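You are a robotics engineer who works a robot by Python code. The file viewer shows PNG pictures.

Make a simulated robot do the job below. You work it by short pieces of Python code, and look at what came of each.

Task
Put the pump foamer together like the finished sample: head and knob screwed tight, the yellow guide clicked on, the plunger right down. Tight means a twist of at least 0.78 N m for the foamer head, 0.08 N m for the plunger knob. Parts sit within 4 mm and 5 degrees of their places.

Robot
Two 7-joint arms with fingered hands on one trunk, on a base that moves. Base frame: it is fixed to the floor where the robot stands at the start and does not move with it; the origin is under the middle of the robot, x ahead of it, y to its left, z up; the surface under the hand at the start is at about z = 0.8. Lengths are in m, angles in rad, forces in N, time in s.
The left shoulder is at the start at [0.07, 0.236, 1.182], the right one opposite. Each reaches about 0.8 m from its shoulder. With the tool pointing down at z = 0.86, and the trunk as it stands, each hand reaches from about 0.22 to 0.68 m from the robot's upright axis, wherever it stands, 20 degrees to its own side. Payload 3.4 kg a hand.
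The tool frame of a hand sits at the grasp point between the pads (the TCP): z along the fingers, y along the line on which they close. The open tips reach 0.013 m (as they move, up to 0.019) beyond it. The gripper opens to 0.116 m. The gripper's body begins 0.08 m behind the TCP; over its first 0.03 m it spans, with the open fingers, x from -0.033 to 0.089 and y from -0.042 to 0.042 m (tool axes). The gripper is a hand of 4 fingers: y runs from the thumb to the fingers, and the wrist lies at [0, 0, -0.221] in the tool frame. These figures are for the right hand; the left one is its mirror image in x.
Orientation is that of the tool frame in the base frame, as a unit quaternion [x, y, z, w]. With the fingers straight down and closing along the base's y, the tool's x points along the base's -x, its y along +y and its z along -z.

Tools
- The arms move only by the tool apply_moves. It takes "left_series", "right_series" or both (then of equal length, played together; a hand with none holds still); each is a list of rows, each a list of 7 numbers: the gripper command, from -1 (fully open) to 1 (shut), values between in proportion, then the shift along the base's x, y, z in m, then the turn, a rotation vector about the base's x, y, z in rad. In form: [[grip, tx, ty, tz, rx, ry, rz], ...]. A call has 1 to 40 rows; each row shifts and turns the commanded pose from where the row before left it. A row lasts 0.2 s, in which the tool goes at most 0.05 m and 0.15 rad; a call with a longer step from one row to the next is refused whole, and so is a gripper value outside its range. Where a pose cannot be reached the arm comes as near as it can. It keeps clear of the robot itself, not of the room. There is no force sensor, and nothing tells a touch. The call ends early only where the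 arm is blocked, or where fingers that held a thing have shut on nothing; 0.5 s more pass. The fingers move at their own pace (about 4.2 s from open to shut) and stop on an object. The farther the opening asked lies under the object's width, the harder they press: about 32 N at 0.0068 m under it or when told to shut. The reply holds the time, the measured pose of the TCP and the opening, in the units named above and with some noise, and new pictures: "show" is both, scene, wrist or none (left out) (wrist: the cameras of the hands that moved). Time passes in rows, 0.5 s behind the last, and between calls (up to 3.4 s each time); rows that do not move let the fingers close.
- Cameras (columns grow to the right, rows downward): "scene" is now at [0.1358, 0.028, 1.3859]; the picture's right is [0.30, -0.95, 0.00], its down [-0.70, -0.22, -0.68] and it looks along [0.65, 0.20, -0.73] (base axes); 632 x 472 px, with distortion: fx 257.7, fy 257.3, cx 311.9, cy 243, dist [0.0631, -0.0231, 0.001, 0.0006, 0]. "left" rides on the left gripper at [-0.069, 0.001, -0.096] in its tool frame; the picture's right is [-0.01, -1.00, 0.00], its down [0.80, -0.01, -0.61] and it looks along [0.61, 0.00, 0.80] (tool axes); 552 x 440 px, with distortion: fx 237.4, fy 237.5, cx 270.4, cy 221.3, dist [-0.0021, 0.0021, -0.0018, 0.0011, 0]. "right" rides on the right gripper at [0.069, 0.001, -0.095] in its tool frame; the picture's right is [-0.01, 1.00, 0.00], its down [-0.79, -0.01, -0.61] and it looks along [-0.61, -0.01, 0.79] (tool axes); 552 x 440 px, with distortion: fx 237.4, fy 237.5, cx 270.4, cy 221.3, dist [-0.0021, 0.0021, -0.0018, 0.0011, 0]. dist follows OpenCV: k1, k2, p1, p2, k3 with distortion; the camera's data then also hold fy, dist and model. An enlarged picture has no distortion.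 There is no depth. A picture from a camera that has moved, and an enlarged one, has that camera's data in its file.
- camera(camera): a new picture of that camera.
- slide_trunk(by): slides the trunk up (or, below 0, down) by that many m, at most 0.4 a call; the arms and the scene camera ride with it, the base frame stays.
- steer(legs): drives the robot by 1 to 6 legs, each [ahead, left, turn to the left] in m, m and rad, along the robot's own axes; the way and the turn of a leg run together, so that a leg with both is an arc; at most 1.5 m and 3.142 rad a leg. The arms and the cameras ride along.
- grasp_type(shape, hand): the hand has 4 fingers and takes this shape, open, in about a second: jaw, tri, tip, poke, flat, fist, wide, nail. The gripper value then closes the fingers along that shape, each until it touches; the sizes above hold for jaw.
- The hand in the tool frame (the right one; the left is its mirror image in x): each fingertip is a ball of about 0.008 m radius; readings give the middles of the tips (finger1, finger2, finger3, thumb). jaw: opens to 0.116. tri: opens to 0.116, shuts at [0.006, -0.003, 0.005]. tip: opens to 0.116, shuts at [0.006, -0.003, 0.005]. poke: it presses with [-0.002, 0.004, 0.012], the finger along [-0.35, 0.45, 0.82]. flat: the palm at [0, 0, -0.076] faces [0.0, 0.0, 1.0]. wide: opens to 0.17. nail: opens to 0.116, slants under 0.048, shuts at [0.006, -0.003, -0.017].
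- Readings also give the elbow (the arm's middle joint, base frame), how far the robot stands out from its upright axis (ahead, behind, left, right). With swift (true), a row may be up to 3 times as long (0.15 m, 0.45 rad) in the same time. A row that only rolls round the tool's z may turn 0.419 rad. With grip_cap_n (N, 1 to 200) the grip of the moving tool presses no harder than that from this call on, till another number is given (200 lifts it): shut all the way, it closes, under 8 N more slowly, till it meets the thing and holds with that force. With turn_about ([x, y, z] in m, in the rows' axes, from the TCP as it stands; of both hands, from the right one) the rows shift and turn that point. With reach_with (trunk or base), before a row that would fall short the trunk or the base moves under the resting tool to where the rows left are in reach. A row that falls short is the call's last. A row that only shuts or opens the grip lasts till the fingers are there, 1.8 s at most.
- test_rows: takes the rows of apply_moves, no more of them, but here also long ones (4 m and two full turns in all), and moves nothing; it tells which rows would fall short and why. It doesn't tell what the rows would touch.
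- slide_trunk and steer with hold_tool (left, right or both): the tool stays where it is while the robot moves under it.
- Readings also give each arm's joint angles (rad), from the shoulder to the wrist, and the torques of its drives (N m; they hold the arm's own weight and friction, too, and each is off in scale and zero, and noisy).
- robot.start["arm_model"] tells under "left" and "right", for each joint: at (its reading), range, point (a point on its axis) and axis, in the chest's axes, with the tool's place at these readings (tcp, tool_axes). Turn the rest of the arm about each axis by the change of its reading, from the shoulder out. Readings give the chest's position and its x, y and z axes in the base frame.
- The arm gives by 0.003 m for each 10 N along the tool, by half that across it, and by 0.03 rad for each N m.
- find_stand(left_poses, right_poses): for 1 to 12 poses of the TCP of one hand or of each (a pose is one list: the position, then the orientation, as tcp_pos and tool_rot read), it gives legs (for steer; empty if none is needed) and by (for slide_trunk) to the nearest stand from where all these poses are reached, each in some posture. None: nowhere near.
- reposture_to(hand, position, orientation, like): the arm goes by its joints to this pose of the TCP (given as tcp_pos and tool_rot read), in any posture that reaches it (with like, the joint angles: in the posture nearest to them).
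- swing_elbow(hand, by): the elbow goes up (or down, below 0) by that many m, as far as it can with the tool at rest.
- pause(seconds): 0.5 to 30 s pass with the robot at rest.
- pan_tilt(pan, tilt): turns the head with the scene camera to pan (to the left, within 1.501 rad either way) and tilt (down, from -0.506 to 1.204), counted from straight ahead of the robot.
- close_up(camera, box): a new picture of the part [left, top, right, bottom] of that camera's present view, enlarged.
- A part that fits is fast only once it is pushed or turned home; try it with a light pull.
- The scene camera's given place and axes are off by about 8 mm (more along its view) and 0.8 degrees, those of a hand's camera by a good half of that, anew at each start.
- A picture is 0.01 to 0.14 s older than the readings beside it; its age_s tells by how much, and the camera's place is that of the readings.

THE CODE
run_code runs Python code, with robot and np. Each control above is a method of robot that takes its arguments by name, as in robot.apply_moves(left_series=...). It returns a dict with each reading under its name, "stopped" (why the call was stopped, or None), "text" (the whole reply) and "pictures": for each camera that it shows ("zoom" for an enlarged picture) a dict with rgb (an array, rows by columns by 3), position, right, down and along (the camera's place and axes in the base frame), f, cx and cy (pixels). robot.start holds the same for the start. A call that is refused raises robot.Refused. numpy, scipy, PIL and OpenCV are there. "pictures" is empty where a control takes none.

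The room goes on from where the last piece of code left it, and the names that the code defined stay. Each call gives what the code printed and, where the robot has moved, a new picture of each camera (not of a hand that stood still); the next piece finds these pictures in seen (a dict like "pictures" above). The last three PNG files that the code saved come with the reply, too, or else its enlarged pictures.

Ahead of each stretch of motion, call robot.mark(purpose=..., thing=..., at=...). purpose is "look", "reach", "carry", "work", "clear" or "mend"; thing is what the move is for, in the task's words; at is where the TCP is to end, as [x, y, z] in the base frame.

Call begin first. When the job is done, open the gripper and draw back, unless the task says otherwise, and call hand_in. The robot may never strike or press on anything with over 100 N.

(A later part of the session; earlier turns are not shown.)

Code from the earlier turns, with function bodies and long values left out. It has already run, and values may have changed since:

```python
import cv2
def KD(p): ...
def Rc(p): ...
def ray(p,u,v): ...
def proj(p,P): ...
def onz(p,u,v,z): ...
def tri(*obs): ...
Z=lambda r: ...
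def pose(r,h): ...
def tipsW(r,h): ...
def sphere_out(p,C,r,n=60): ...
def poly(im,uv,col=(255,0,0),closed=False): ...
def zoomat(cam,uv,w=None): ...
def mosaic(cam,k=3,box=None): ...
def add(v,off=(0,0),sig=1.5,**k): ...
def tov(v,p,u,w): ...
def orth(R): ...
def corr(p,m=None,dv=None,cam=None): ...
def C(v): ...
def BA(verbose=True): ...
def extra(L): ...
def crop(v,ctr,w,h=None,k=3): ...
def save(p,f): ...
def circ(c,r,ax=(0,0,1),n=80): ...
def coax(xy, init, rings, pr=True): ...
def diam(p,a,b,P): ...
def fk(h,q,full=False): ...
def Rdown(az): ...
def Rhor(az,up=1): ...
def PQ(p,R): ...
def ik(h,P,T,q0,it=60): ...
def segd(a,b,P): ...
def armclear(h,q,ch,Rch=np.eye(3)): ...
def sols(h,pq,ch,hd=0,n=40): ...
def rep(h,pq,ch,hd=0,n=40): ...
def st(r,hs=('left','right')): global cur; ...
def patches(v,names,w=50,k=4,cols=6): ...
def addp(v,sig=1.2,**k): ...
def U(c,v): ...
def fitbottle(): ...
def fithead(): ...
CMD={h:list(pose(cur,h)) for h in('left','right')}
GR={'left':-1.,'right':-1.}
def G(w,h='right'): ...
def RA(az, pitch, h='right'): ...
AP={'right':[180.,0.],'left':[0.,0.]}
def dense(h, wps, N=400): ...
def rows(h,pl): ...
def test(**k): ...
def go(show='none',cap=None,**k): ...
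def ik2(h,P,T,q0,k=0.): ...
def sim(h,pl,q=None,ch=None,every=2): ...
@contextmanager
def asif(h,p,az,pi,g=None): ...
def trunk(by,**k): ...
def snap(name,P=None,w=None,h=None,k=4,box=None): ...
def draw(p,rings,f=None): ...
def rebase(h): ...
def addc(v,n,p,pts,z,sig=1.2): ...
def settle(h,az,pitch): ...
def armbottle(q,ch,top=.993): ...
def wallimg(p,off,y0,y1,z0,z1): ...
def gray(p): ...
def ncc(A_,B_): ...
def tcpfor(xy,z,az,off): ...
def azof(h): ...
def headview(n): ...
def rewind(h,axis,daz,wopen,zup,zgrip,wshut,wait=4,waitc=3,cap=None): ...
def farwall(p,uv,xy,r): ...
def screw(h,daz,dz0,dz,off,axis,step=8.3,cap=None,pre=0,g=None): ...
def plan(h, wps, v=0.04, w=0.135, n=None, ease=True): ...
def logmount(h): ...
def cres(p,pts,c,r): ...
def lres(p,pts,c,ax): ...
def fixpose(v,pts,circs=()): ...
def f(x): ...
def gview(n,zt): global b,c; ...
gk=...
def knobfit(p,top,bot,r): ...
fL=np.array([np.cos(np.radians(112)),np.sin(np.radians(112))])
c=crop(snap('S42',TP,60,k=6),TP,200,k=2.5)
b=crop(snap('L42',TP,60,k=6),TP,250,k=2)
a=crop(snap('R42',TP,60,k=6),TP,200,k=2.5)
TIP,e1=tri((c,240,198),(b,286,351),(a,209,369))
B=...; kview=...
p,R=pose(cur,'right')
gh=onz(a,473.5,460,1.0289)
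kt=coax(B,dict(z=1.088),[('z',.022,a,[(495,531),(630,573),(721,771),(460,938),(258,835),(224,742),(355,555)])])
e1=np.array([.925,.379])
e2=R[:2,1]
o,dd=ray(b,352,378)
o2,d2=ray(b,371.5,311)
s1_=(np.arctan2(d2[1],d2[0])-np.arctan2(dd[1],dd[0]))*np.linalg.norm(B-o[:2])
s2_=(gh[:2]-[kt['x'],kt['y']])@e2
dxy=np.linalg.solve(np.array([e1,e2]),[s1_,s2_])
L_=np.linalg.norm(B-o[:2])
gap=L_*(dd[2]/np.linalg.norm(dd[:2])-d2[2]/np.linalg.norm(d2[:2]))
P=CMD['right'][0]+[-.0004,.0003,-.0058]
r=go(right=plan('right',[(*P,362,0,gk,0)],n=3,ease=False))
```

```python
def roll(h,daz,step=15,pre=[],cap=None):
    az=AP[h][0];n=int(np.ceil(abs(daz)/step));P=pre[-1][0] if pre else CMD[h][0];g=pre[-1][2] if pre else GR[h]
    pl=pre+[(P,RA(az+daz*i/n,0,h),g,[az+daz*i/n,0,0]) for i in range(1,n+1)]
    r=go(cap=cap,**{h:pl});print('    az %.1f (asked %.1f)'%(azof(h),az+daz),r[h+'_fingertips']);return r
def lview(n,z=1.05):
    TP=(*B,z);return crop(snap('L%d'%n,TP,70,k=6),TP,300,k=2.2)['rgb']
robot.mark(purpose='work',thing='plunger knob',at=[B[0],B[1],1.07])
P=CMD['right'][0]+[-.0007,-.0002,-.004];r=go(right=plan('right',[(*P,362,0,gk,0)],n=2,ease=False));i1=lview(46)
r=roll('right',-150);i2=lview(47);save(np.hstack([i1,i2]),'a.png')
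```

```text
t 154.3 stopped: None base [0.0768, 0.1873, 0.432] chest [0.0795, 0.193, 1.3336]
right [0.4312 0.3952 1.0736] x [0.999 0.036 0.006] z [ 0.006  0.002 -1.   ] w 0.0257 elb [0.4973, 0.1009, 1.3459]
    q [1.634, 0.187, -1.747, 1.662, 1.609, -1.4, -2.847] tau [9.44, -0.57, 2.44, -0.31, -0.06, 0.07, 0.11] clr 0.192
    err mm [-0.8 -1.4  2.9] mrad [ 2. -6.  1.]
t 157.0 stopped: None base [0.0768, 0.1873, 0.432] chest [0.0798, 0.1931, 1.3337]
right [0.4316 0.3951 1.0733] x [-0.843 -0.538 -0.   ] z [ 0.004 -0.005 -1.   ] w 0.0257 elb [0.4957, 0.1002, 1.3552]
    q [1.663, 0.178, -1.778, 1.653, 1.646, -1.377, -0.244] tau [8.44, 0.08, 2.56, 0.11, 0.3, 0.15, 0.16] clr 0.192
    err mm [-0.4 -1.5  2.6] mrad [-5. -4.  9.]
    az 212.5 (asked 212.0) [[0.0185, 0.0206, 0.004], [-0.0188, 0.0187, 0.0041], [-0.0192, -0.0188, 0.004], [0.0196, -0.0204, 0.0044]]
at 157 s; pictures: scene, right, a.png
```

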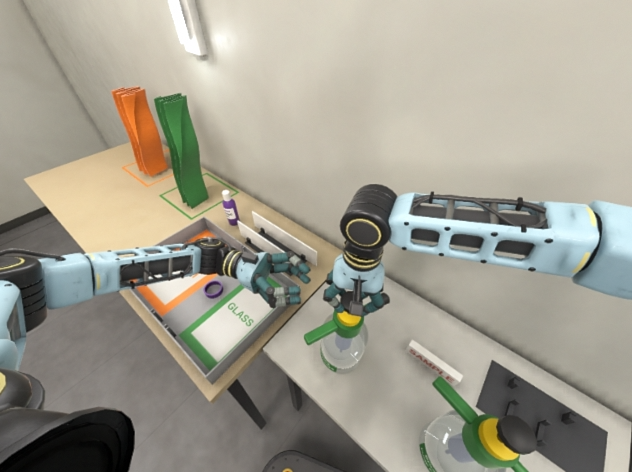

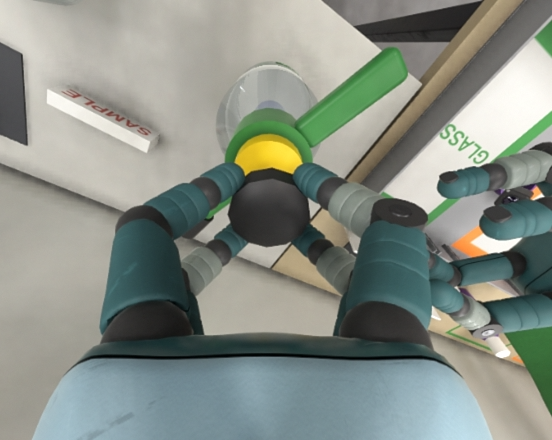

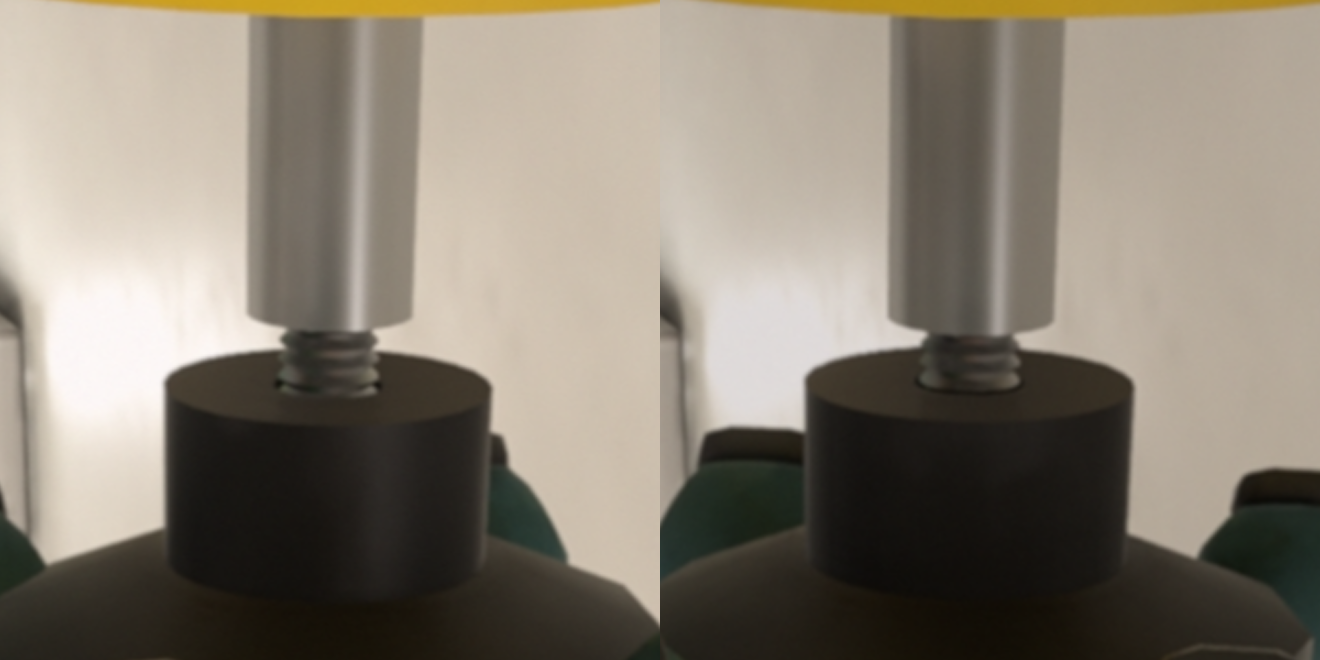

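```python
r=roll('right',-180,step=18);i3=lview(48)
TP=(.4223,.1047,1.05);sm=crop(snap('L48s',TP,60,k=6),TP,150,k=4.4)['rgb'];save(np.hstack([i3,sm]),'a.png')
```

```text
t 159.6 stopped: None base [0.0768, 0.1873, 0.432] chest [0.0798, 0.1931, 1.3341]
right [0.4333 0.3957 1.0737] x [ 0.843  0.538 -0.001] z [ 0.001 -0.002 -1.   ] w 0.0257 elb [0.493, 0.1062, 1.3801]
    q [1.765, 0.15, -1.885, 1.651, 1.747, -1.278, 2.883] tau [9.61, -0.17, 3.38, -1.36, -0.04, 0.08, 0.17] clr 0.192
    err mm [ 1.3 -0.9  3. ] mrad [-2. -1.  9.]
    az 32.5 (asked 32.0) [[0.0185, 0.0206, 0.004], [-0.0188, 0.0187, 0.0041], [-0.0192, -0.0188, 0.004], [0.0196, -0.0204, 0.0044]]
at 160 s; pictures: scene, right, a.png
```

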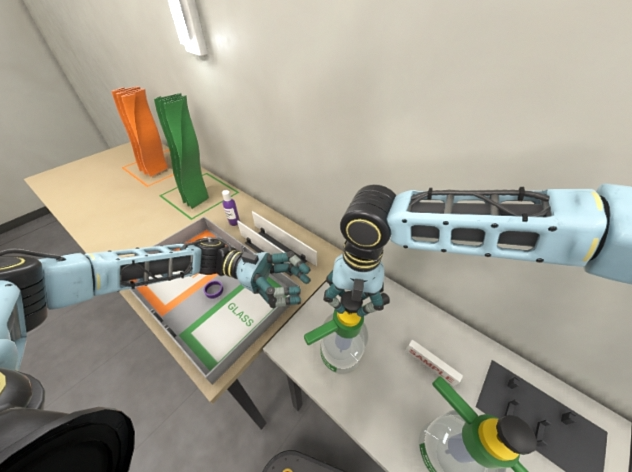

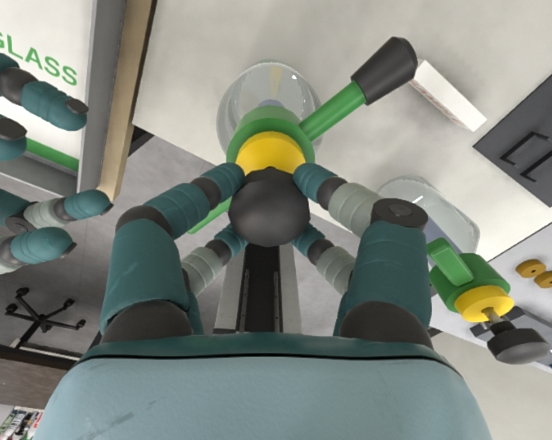

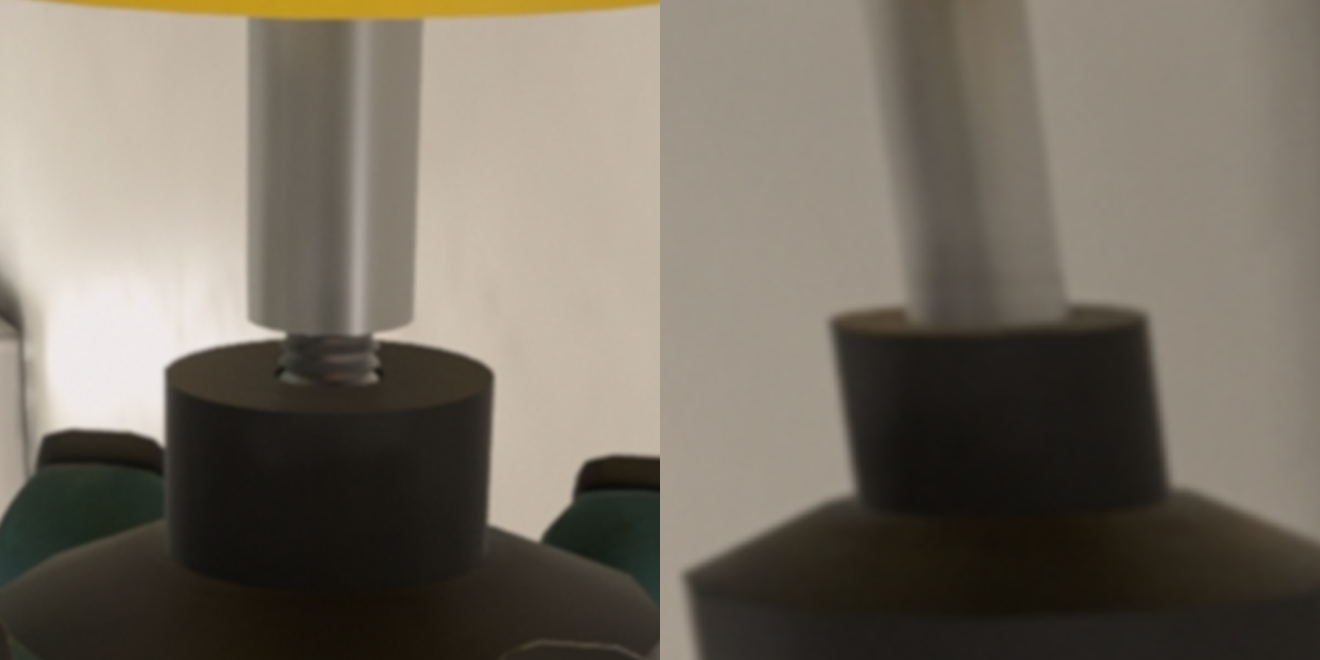

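```python
KP0=CMD['right'][0].copy();zfree=KP0[2]+.0028
def kback(zfree,daz=330):
    az=AP['right'][0];T=CMD['right'][1];P=np.r_[KP0[:2],zfree];go_=G(.042)
    return roll('right',daz,step=22,pre=[(P,T,go_,[az,0,0])]*4)
def kfwd(zfree,daz=-330,step=19,press=.0035):
    az=AP['right'][0];T=CMD['right'][1];P=np.r_[KP0[:2],zfree]
    return roll('right',daz,step=step,pre=[(P,T,gk,[az,0,0])]*3+[(P-[0,0,press],T,gk,[az,0,0])])
r=kback(zfree);i1=lview(49);save(snap('R49',box=(190,90,350,270),k=4),'b.png')
if not r['stopped'] and r['right_width']>.038:
    r=kfwd(zfree);i2=lview(50);save(np.hstack([i1,i2]),'a.png')
```

```text
t 164.1 stopped: None base [0.0768, 0.1873, 0.432] chest [0.079, 0.192, 1.334]
right [0.4331 0.3949 1.0731] x [ 0.999  0.038 -0.   ] z [ 0.    -0.004 -1.   ] w 0.043 elb [0.502, 0.0997, 1.3418]
    q [1.63, 0.187, -1.742, 1.658, 1.614, -1.408, -2.854] tau [12.33, 0.53, 5.3, -0.46, -0.11, -0.04, 0.06] clr 0.192
    err mm [ 1.1 -1.7 -0.4] mrad [-4. -0.  3.]
    az 362.2 (asked 362.0) [[0.0192, 0.0295, 0.005], [-0.0187, 0.0293, 0.0039], [-0.0192, -0.029, 0.0054], [0.0186, -0.0291, 0.0039]]
t 169.5 stopped: None base [0.0768, 0.1874, 0.432] chest [0.08, 0.1928, 1.334]
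right [0.4328 0.3942 1.0712] x [ 0.844  0.536 -0.004] z [-0.004 -0.001 -1.   ] w 0.0266 elb [0.4938, 0.1044, 1.3723]
    q [1.742, 0.159, -1.866, 1.653, 1.724, -1.292, 2.889] tau [10.28, 0.64, 4.2, -1.27, -0.03, 0.32, 0.16] clr 0.190
    err mm [ 0.8 -2.4  1.2] mrad [-1.  4.  7.]
    az 32.4 (asked 32.0) [[0.0196, 0.0201, 0.0035], [-0.0186, 0.019, 0.004], [-0.0194, -0.0192, 0.0039], [0.0194, -0.0204, 0.0038]]
at 170 s; pictures: scene, b.png, a.png
```

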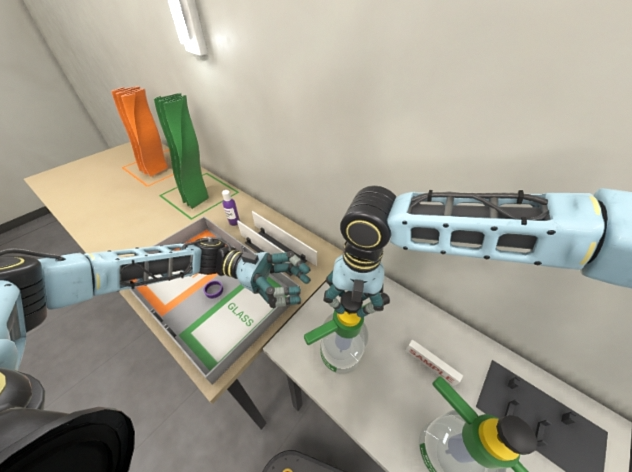

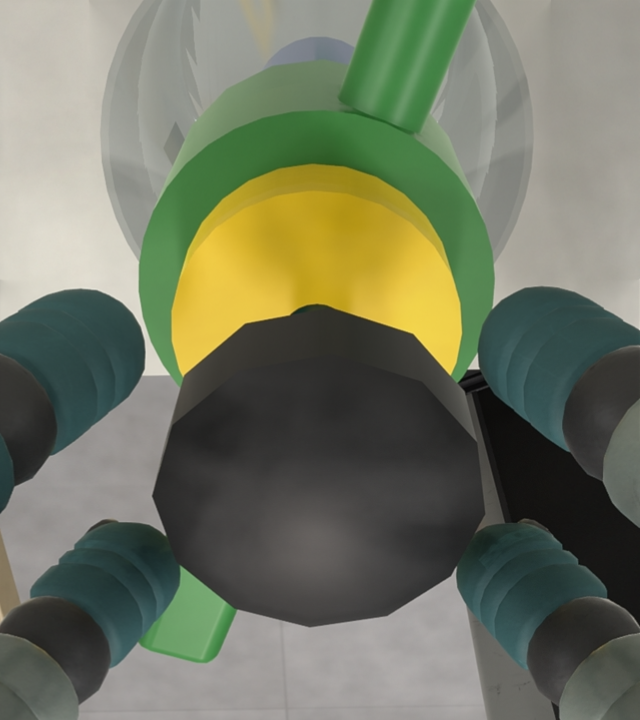

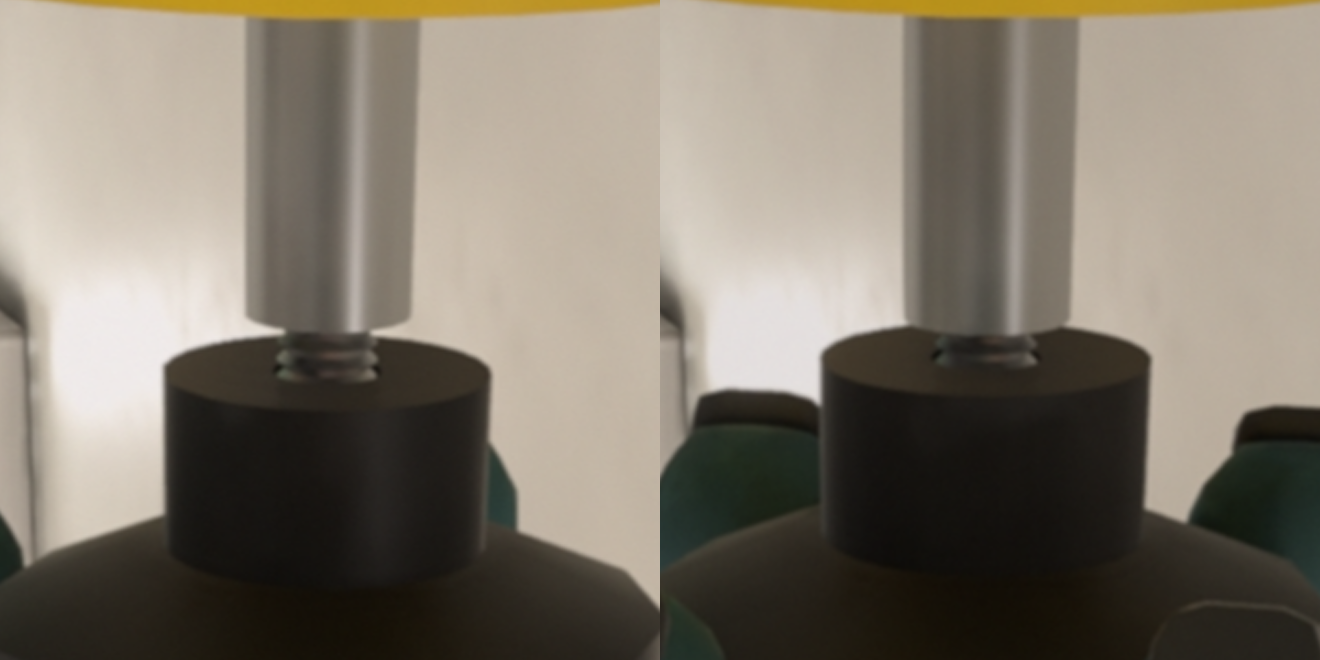

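```python
ims=[]
for k_ in range(2):
    zfree-=.0009
    r=kback(zfree)
    if r['stopped'] or r['right_width']<.038: break
    r=kfwd(zfree,press=.004);ims.append(lview(51+k_))
    if r['stopped']: break
save(np.hstack(ims),'a.png');save(snap('R52',box=(190,90,350,270),k=4),'b.png')
```

```text
t 174.0 stopped: None base [0.0768, 0.1873, 0.432] chest [0.0805, 0.1932, 1.3338]
right [0.4321 0.396  1.0714] x [0.999 0.04  0.002] z [ 0.002 -0.004 -1.   ] w 0.0435 elb [0.4967, 0.1004, 1.3457]
    q [1.623, 0.185, -1.74, 1.656, 1.607, -1.408, -2.855] tau [11.84, 0.52, 5.12, -0.27, -0.14, 0.05, 0.09] clr 0.191
    err mm [ 0.1 -0.6 -1.2] mrad [-4. -2.  5.]
    az 362.3 (asked 362.0) [[0.0186, 0.0291, 0.0043], [-0.0191, 0.0282, 0.0037], [-0.0196, -0.0292, 0.0036], [0.0181, -0.0288, 0.004]]
t 179.4 stopped: None base [0.0768, 0.1873, 0.432] chest [0.08, 0.1928, 1.3341]
right [0.4334 0.3945 1.0692] x [ 0.846  0.534 -0.004] z [-0.003 -0.003 -1.   ] w 0.0296 elb [0.4957, 0.1017, 1.3695]
    q [1.728, 0.161, -1.857, 1.651, 1.712, -1.3, 2.892] tau [10.41, -0.26, 4.02, -1.09, -0.06, 0.11, 0.15] clr 0.189
    err mm [ 1.4 -2.1  0.6] mrad [-3.  3.  5.]
    az 32.3 (asked 32.0) [[0.018, 0.0191, 0.0038], [-0.0188, 0.0195, 0.0021], [-0.0191, -0.02, 0.0048], [0.0191, -0.0197, 0.003]]
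t 183.7 stopped: None base [0.0768, 0.1873, 0.432] chest [0.0804, 0.1933, 1.3344]
right [0.4328 0.3954 1.0715] x [ 0.999  0.044 -0.002] z [-0.002 -0.004 -1.   ] w 0.0428 elb [0.5003, 0.099, 1.3443]
    q [1.62, 0.185, -1.744, 1.653, 1.607, -1.405, -2.861] tau [12.44, 0.64, 5.14, -0.32, -0.14, 0.05, 0.09] clr 0.190
    err mm [ 0.8 -1.2 -0.2] mrad [-4.  2.  9.]
    az 362.5 (asked 362.0) [[0.0185, 0.0283, 0.0049], [-0.0185, 0.0294, 0.0049], [-0.0182, -0.0281, 0.0046], [0.0192, -0.0294, 0.0042]]
t 189.2 stopped: None base [0.0768, 0.1873, 0.432] chest [0.0801, 0.1927, 1.3342]
right [0.4312 0.3954 1.0691] x [0.844 0.536 0.003] z [ 0.004 -0.001 -1.   ] w 0.0262 elb [0.4986, 0.1035, 1.3596]
    q [1.698, 0.169, -1.827, 1.66, 1.672, -1.328, 2.902] tau [11.3, 0.22, 4.18, -0.72, -0.17, 0.23, 0.17] clr 0.189
    err mm [-0.8 -1.2  1.4] mrad [-1. -4.  7.]
    az 32.4 (asked 32.0) [[0.0191, 0.0203, 0.0044], [-0.0187, 0.0197, 0.0034], [-0.0186, -0.0192, 0.0044], [0.0197, -0.0199, 0.0039]]
at 189 s; pictures: scene, a.png, b.png
```

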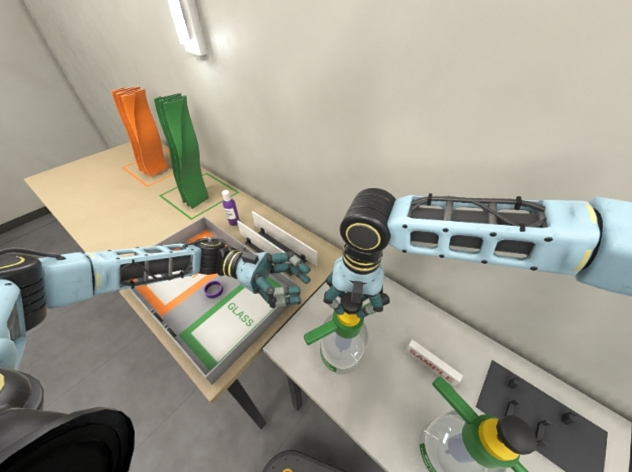

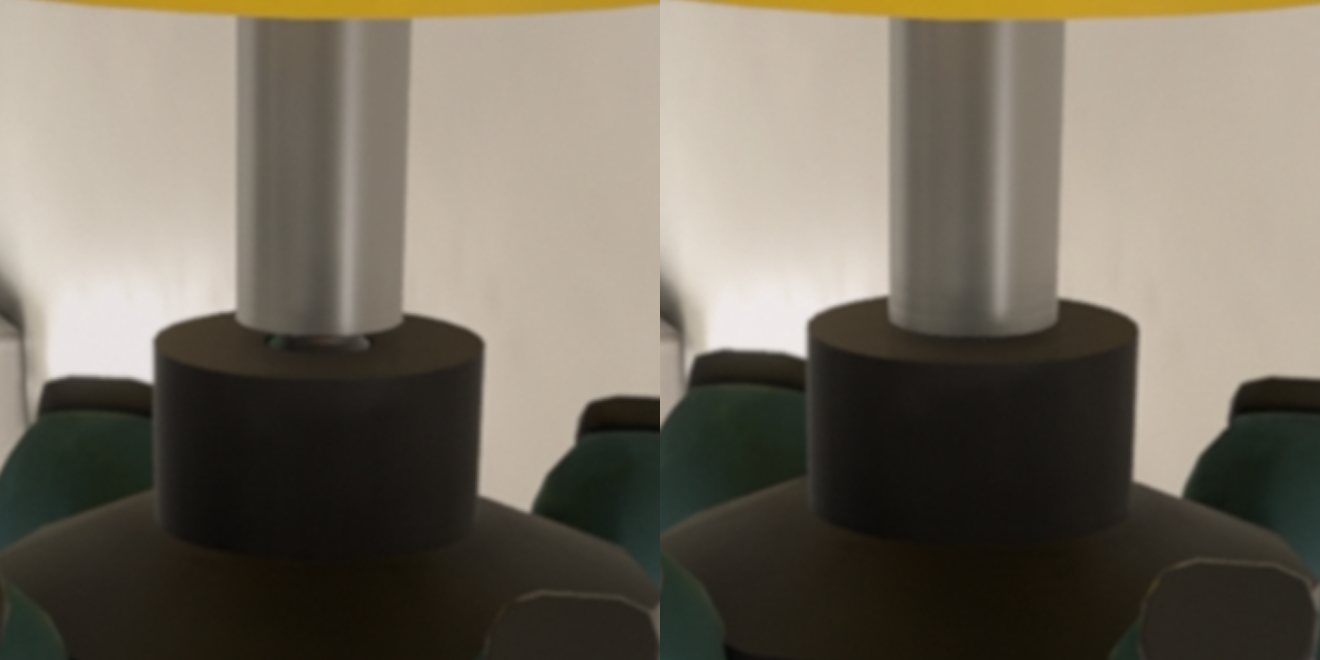

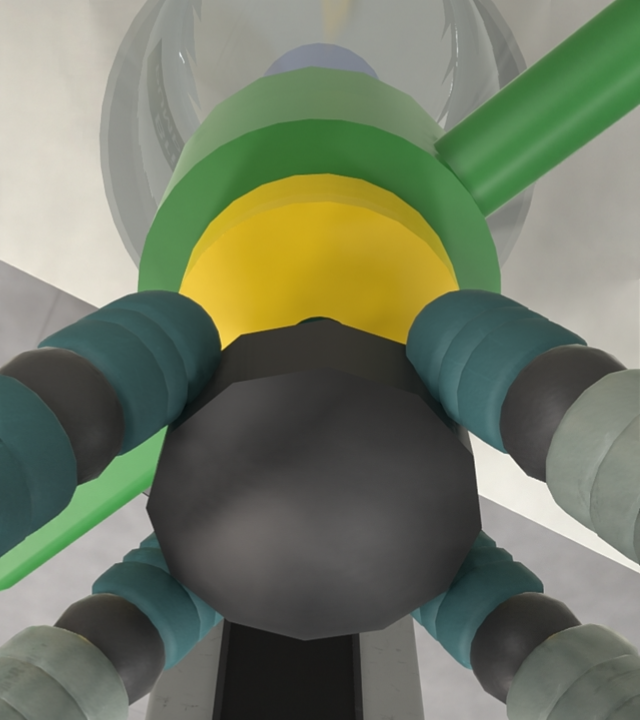

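```python
import inspect
from PIL import Image
a=lview(53)
s=robot.camera(camera='scene')['pictures']['scene']['rgb']
l=robot.camera(camera='left')['pictures']['left']['rgb']
save(a,'a.png');save(s,'b.png');save(l,'c.png')
```

```text
at 189 s; pictures: a.png, b.png, c.png
```

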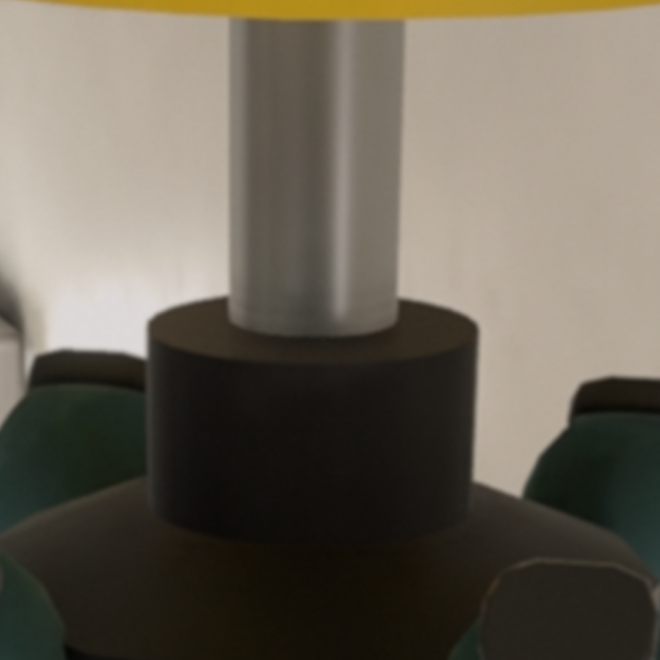

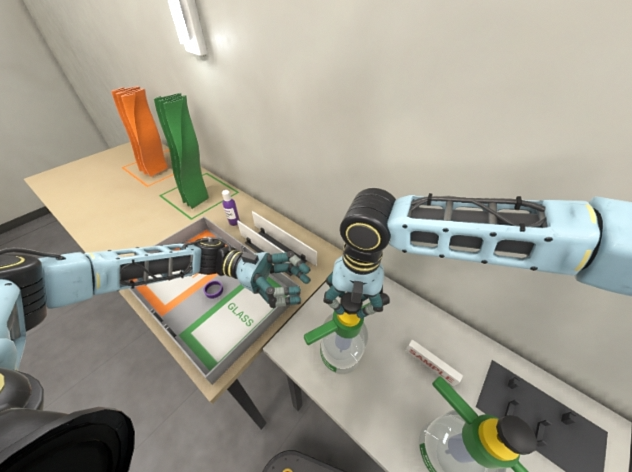

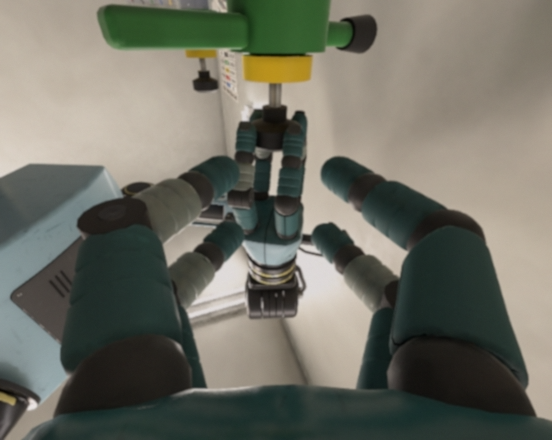

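```python
robot.mark(purpose='work',thing='plunger knob',at=[float(KP0[0]),float(KP0[1]),float(zfree)])
r=kback(zfree)
b=lview(54)
print(r['right_width'])
r=kfwd(zfree,daz=-130,step=19,press=.0045)
c=lview(55)
save(np.hstack([b,c]),'a.png')
```

```text
t 193.5 stopped: None base [0.0768, 0.1873, 0.432] chest [0.0804, 0.1932, 1.3343]
right [0.433  0.3938 1.0722] x [ 0.999  0.042 -0.   ] z [ 0.    -0.002 -1.   ] w 0.0431 elb [0.4959, 0.0987, 1.3403]
    q [1.611, 0.19, -1.73, 1.656, 1.595, -1.419, -2.855] tau [11.88, 0.53, 5.32, -0.27, -0.16, 0.06, 0.1] clr 0.190
    err mm [ 1.  -2.8  0.5] mrad [-2. -0.  7.]
    az 362.4 (asked 362.0) [[0.0189, 0.0292, 0.0038], [-0.0185, 0.0298, 0.004], [-0.0183, -0.029, 0.0048], [0.0191, -0.0283, 0.004]]
0.0431
t 196.8 stopped: None base [0.0768, 0.1873, 0.432] chest [0.0795, 0.1924, 1.3319]
right [0.4326 0.3946 1.0694] x [-0.607 -0.795 -0.   ] z [ 0.004 -0.003 -1.   ] w 0.028 elb [0.4979, 0.0996, 1.3483]
    q [1.641, 0.18, -1.761, 1.653, 1.621, -1.389, -0.592] tau [9.84, 0.45, 2.98, -0.32, -0.05, 0.07, 0.17] clr 0.190
    err mm [ 0.6 -2.   2.2] mrad [-3. -4. 11.]
    az 232.6 (asked 232.0) [[0.0185, 0.0199, 0.0038], [-0.0191, 0.0188, 0.0042], [-0.0189, -0.0196, 0.0037], [0.0189, -0.0195, 0.0029]]
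at 197 s; pictures: scene, right, left, a.png
```

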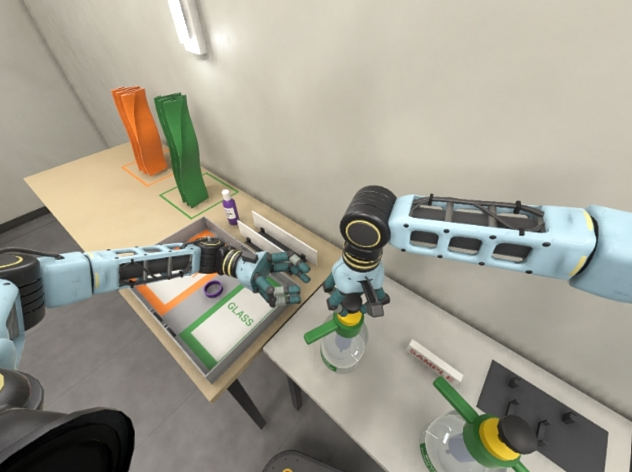

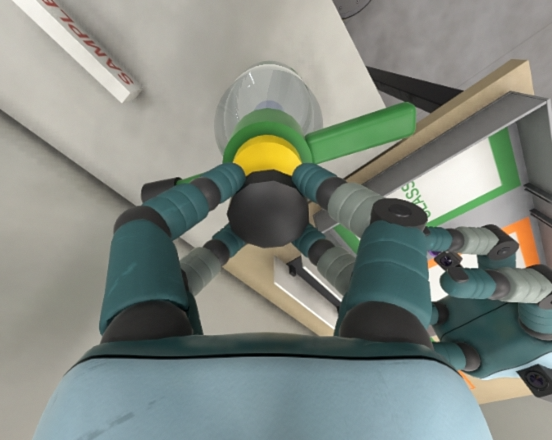

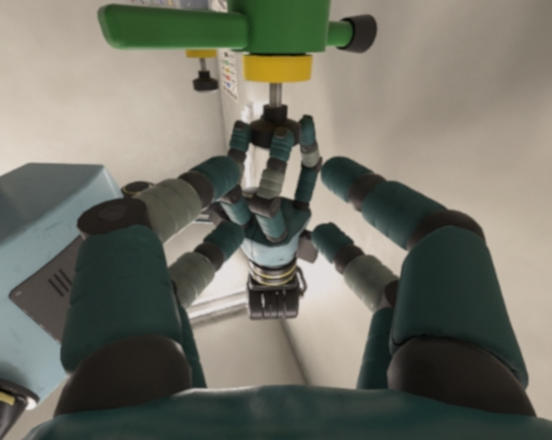

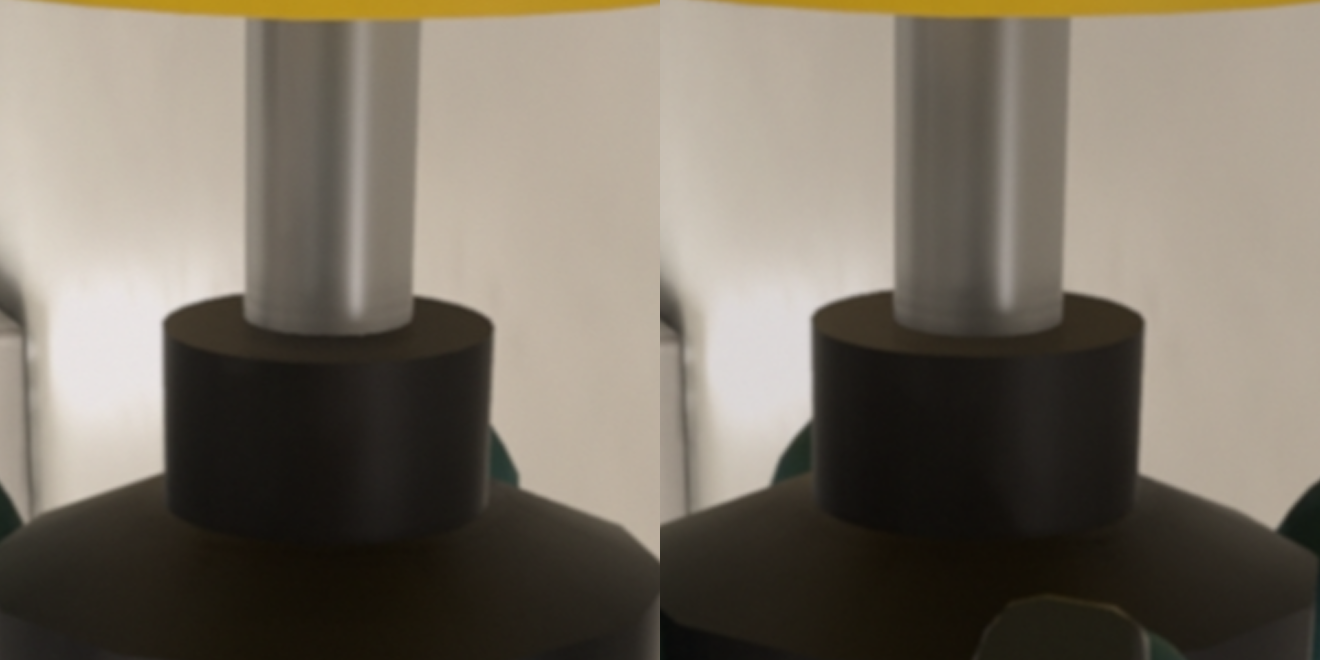

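```python
def tau7(n=6):
    v=[]
    for i in range(n):
        q=robot.camera(camera='right')
        if 'right_joint torques' in q: v.append(q['right_joint torques'][6])
    return v
ra=kview(55,1.07)
r=roll('right',-50,step=10)
d=lview(56)
rb=kview(56,1.07)
save(np.hstack([c,d]),'a.png')
try: save(np.hstack([ra,rb]),'b.png')
except Exception as e: print(e)
```

```text
t 198.3 stopped: None base [0.0768, 0.1873, 0.432] chest [0.0788, 0.193, 1.3348]
right [0.4325 0.3943 1.0694] x [-0.999 -0.044  0.   ] z [ 0.    -0.006 -1.   ] w 0.028 elb [0.4989, 0.0999, 1.3478]
    q [1.632, 0.178, -1.759, 1.649, 1.616, -1.393, 0.281] tau [9.41, -0.79, 3.32, -0.49, 0.17, 0.09, 0.19] clr 0.191
    err mm [ 0.5 -2.3  2.2] mrad [-6. -0.  9.]
    az 182.5 (asked 182.0) [[0.0185, 0.0199, 0.0038], [-0.0191, 0.0188, 0.0042], [-0.0189, -0.0196, 0.0037], [0.0189, -0.0195, 0.0029]]
Traceback (most recent call last):
  File "code98", line 11, in <module>
    save(np.hstack([c,d]),'a.png')
         ~~~~~~~~~^^^^^^^
ValueError: all the input arrays must have same number of dimensions, but the array at index 0 has 1 dimension(s) and the array at index 1 has 3 dimension(s)
at 198 s; pictures: scene, right, left, a.png, b.png
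```

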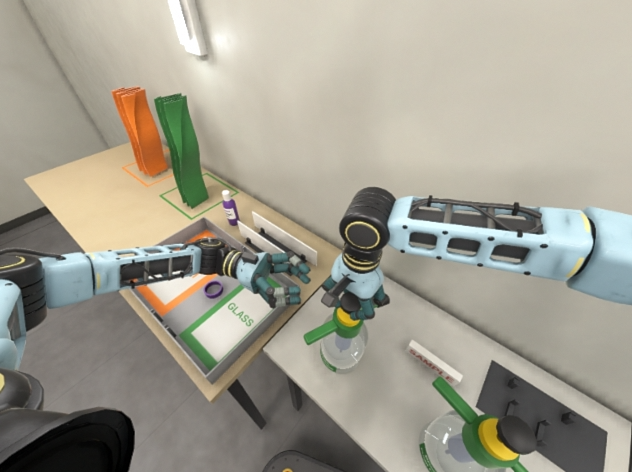

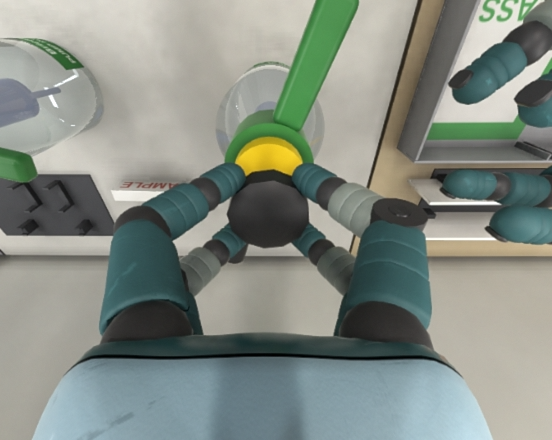

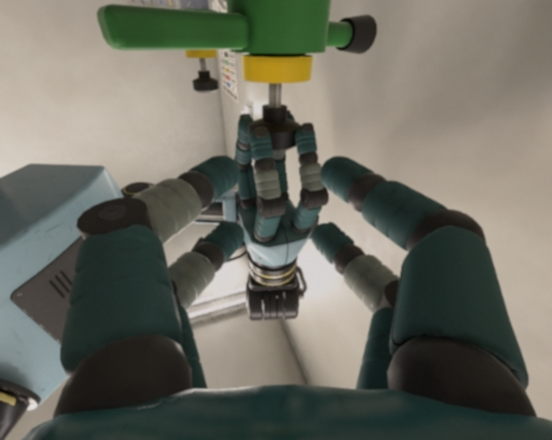

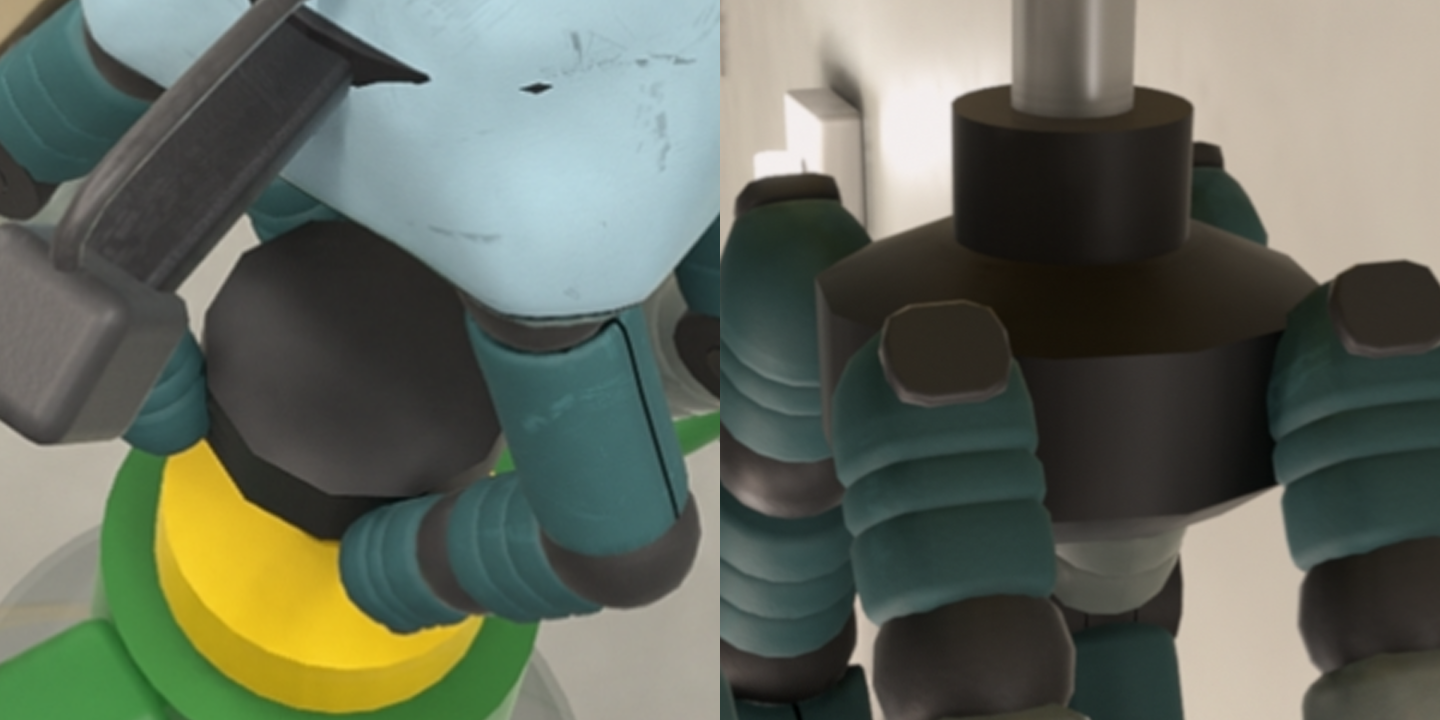

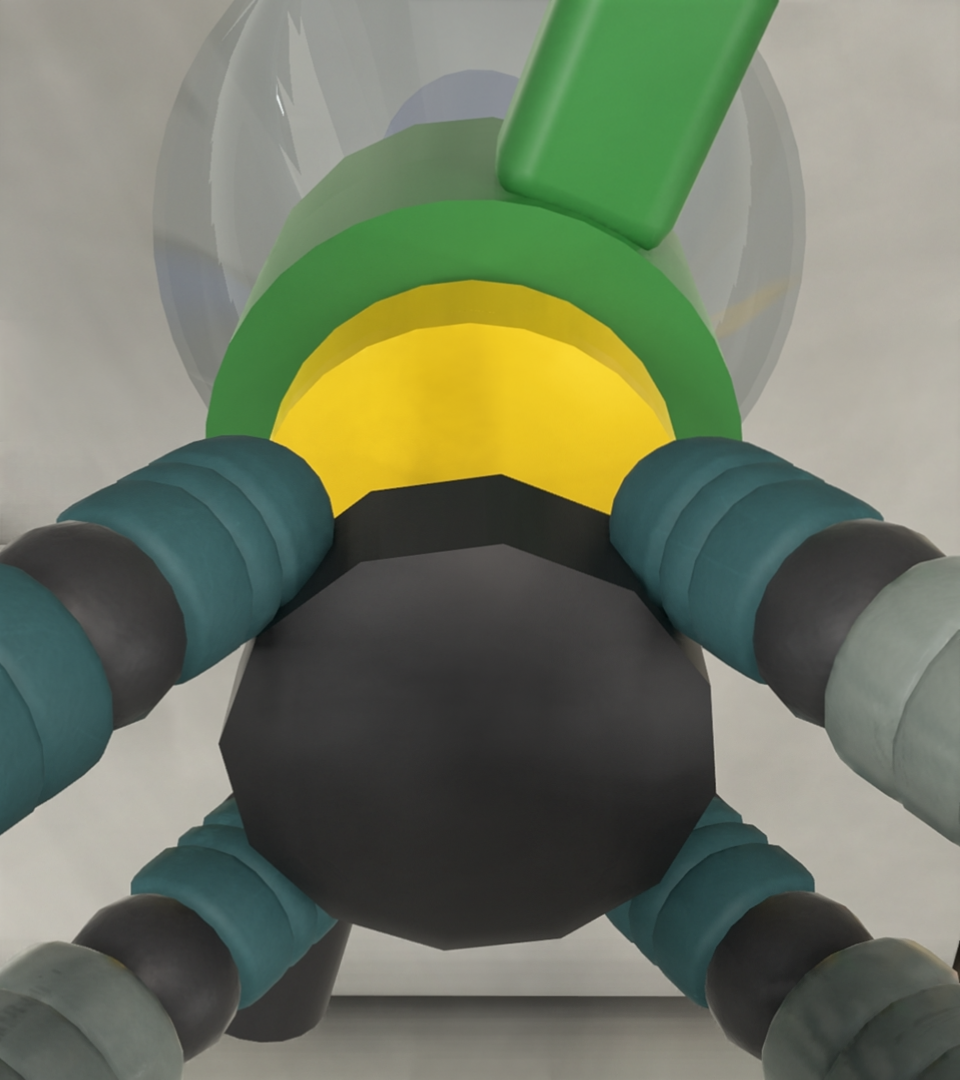

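```python
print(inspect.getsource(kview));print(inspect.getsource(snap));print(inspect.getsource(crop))
d57=lview(57)
save(np.hstack([b,d57]),'a.png')
print(tau7(3))
print(robot.camera(camera='right')['text'])
```

```text
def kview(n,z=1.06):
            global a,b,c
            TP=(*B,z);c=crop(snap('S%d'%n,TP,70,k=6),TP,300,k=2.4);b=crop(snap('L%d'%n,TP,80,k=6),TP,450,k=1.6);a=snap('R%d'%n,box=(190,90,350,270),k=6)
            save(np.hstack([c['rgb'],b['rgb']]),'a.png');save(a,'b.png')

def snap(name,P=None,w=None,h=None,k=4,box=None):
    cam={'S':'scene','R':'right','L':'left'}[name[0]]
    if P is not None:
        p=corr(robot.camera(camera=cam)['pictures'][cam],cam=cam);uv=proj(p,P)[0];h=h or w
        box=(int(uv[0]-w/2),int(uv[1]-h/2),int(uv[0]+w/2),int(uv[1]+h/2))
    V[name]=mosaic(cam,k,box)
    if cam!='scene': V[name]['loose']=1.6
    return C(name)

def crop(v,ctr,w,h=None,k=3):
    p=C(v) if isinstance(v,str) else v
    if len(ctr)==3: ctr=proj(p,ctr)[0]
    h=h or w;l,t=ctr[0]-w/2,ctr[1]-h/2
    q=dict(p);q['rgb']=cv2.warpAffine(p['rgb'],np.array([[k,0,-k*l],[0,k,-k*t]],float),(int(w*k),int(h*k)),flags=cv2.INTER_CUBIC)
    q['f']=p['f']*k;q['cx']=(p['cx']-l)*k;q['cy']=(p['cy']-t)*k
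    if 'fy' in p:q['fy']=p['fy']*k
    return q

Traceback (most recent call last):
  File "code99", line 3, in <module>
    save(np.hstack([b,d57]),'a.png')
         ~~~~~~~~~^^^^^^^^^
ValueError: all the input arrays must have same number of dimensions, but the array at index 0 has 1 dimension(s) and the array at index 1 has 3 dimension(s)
at 198 s; pictures: 853_zoom.png
```

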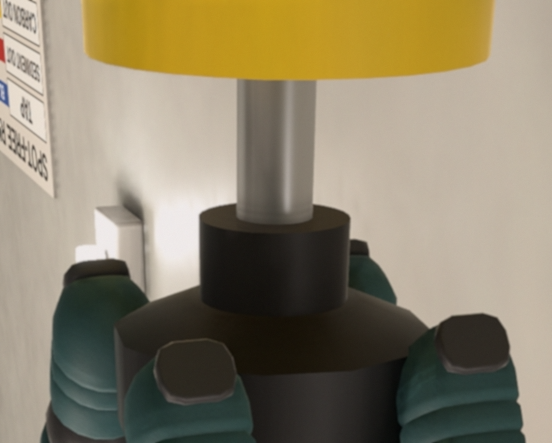

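```python
TP=(*B,1.05)
ims=[crop('L%d'%n,TP,200,120,k=3.3)['rgb'] for n in (53,54,55,57)]
def gam(i): return (255*(i/255.)**.5).astype(np.uint8)
save(np.vstack([np.hstack([gam(i) for i in ims[:2]]),np.hstack([gam(i) for i in ims[2:]])]),'a.png')
for n,i in zip((53,54,55,57),ims):
    g=i.astype(float).mean(2)
    # boss centre from the row through the boss
    row=g[300];xs=np.where(row<70)[0];xs=xs[(xs>50)&(xs<600)];xc=int((xs.min()+xs.max())/2)
    p=g[:,xc-25:xc+10].mean(1);dp=np.gradient(p)
    y1=150+np.argmin(dp[150:225]);w=np.clip(-dp[y1-8:y1+9],0,None);y1s=(w*np.arange(y1-8,y1+9)).sum()/w.sum()
    y2=y1+18+np.argmin(dp[y1+18:y1+70]);w=np.clip(-dp[y2-8:y2+9],0,None);y2s=(w*np.arange(y2-8,y2+9)).sum()/w.sum()
    print(n,xc,round(y1s,1),round(y2s,1),round(y2s-y1s,1))
print(robot.camera(camera='right')['text'])
```

```text
53 297 206.5 248.4 41.9
54 325 204.5 247.0 42.6
55 310 205.3 236.6 31.3
57 331 206.6 236.6 30.0
taken
at 198 s; pictures: a.png
```

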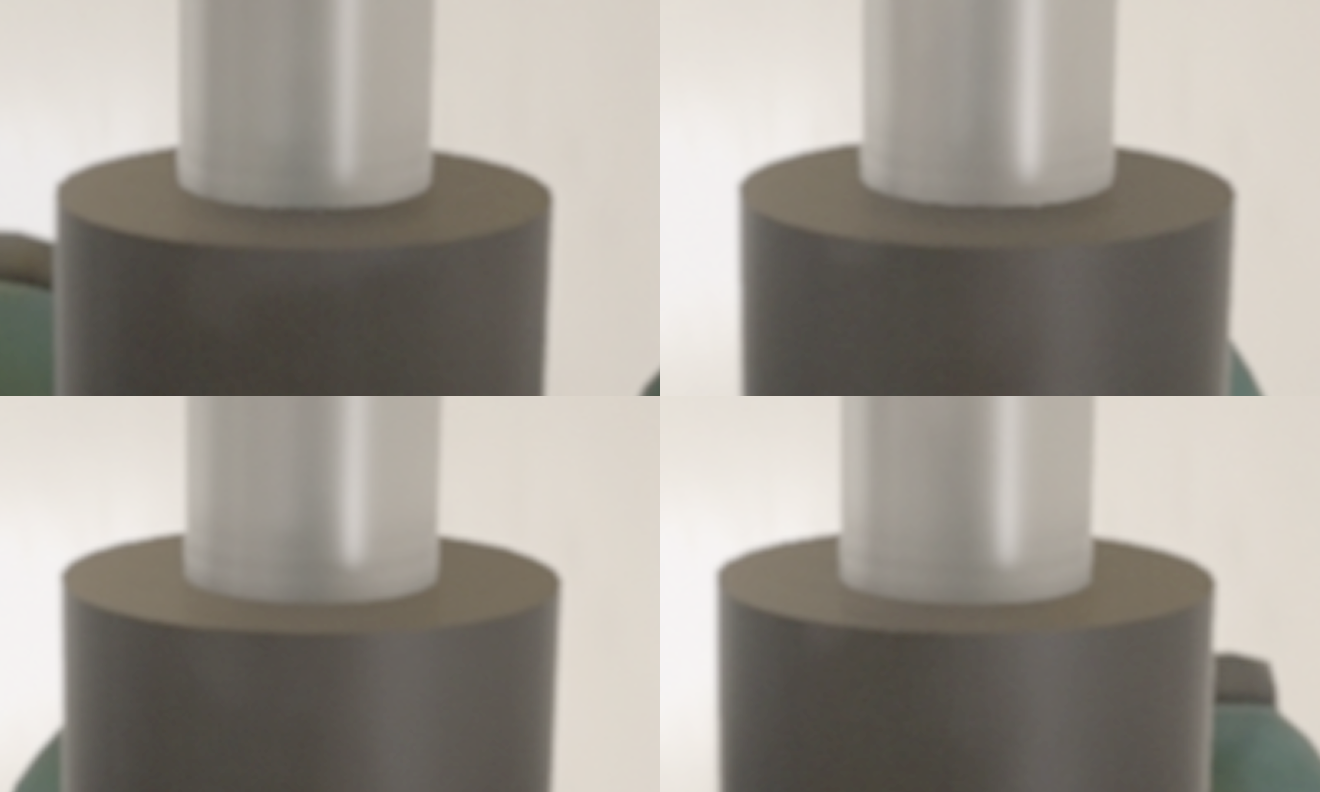

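```python
pL,RL=pose(cur,'left');print(pL,RL.round(3))
p=snap('L58',box=(90,0,420,330),k=3)
pts=[(*B,1.029),(*B,1.0477),(*B,1.075)]+[tuple(pL+RL@np.array(t)) for t in cur['left_fingertips']]
im=p['rgb'].copy()
for P in pts:
    u=proj(p,P)[0];cv2.drawMarker(im,(int(round(u[0])),int(round(u[1]))),(255,0,0),cv2.MARKER_CROSS,14,1)
save(im,'a.png')
for z in (1.053,1.091): print(RL.T@(np.r_[B,z]-pL))
s=snap('S58',box=(220,230,420,390),k=5);save(s['rgb'],'b.png')
```

```text
[0.3911 0.4978 1.0735] [[-0.006 -0.925  0.381]
 [-0.001 -0.381 -0.925]
 [ 1.    -0.006  0.001]]
[-0.0206  0.0005  0.1099]
[0.0174 0.0002 0.1099]
at 198 s; pictures: a.png, b.png
```

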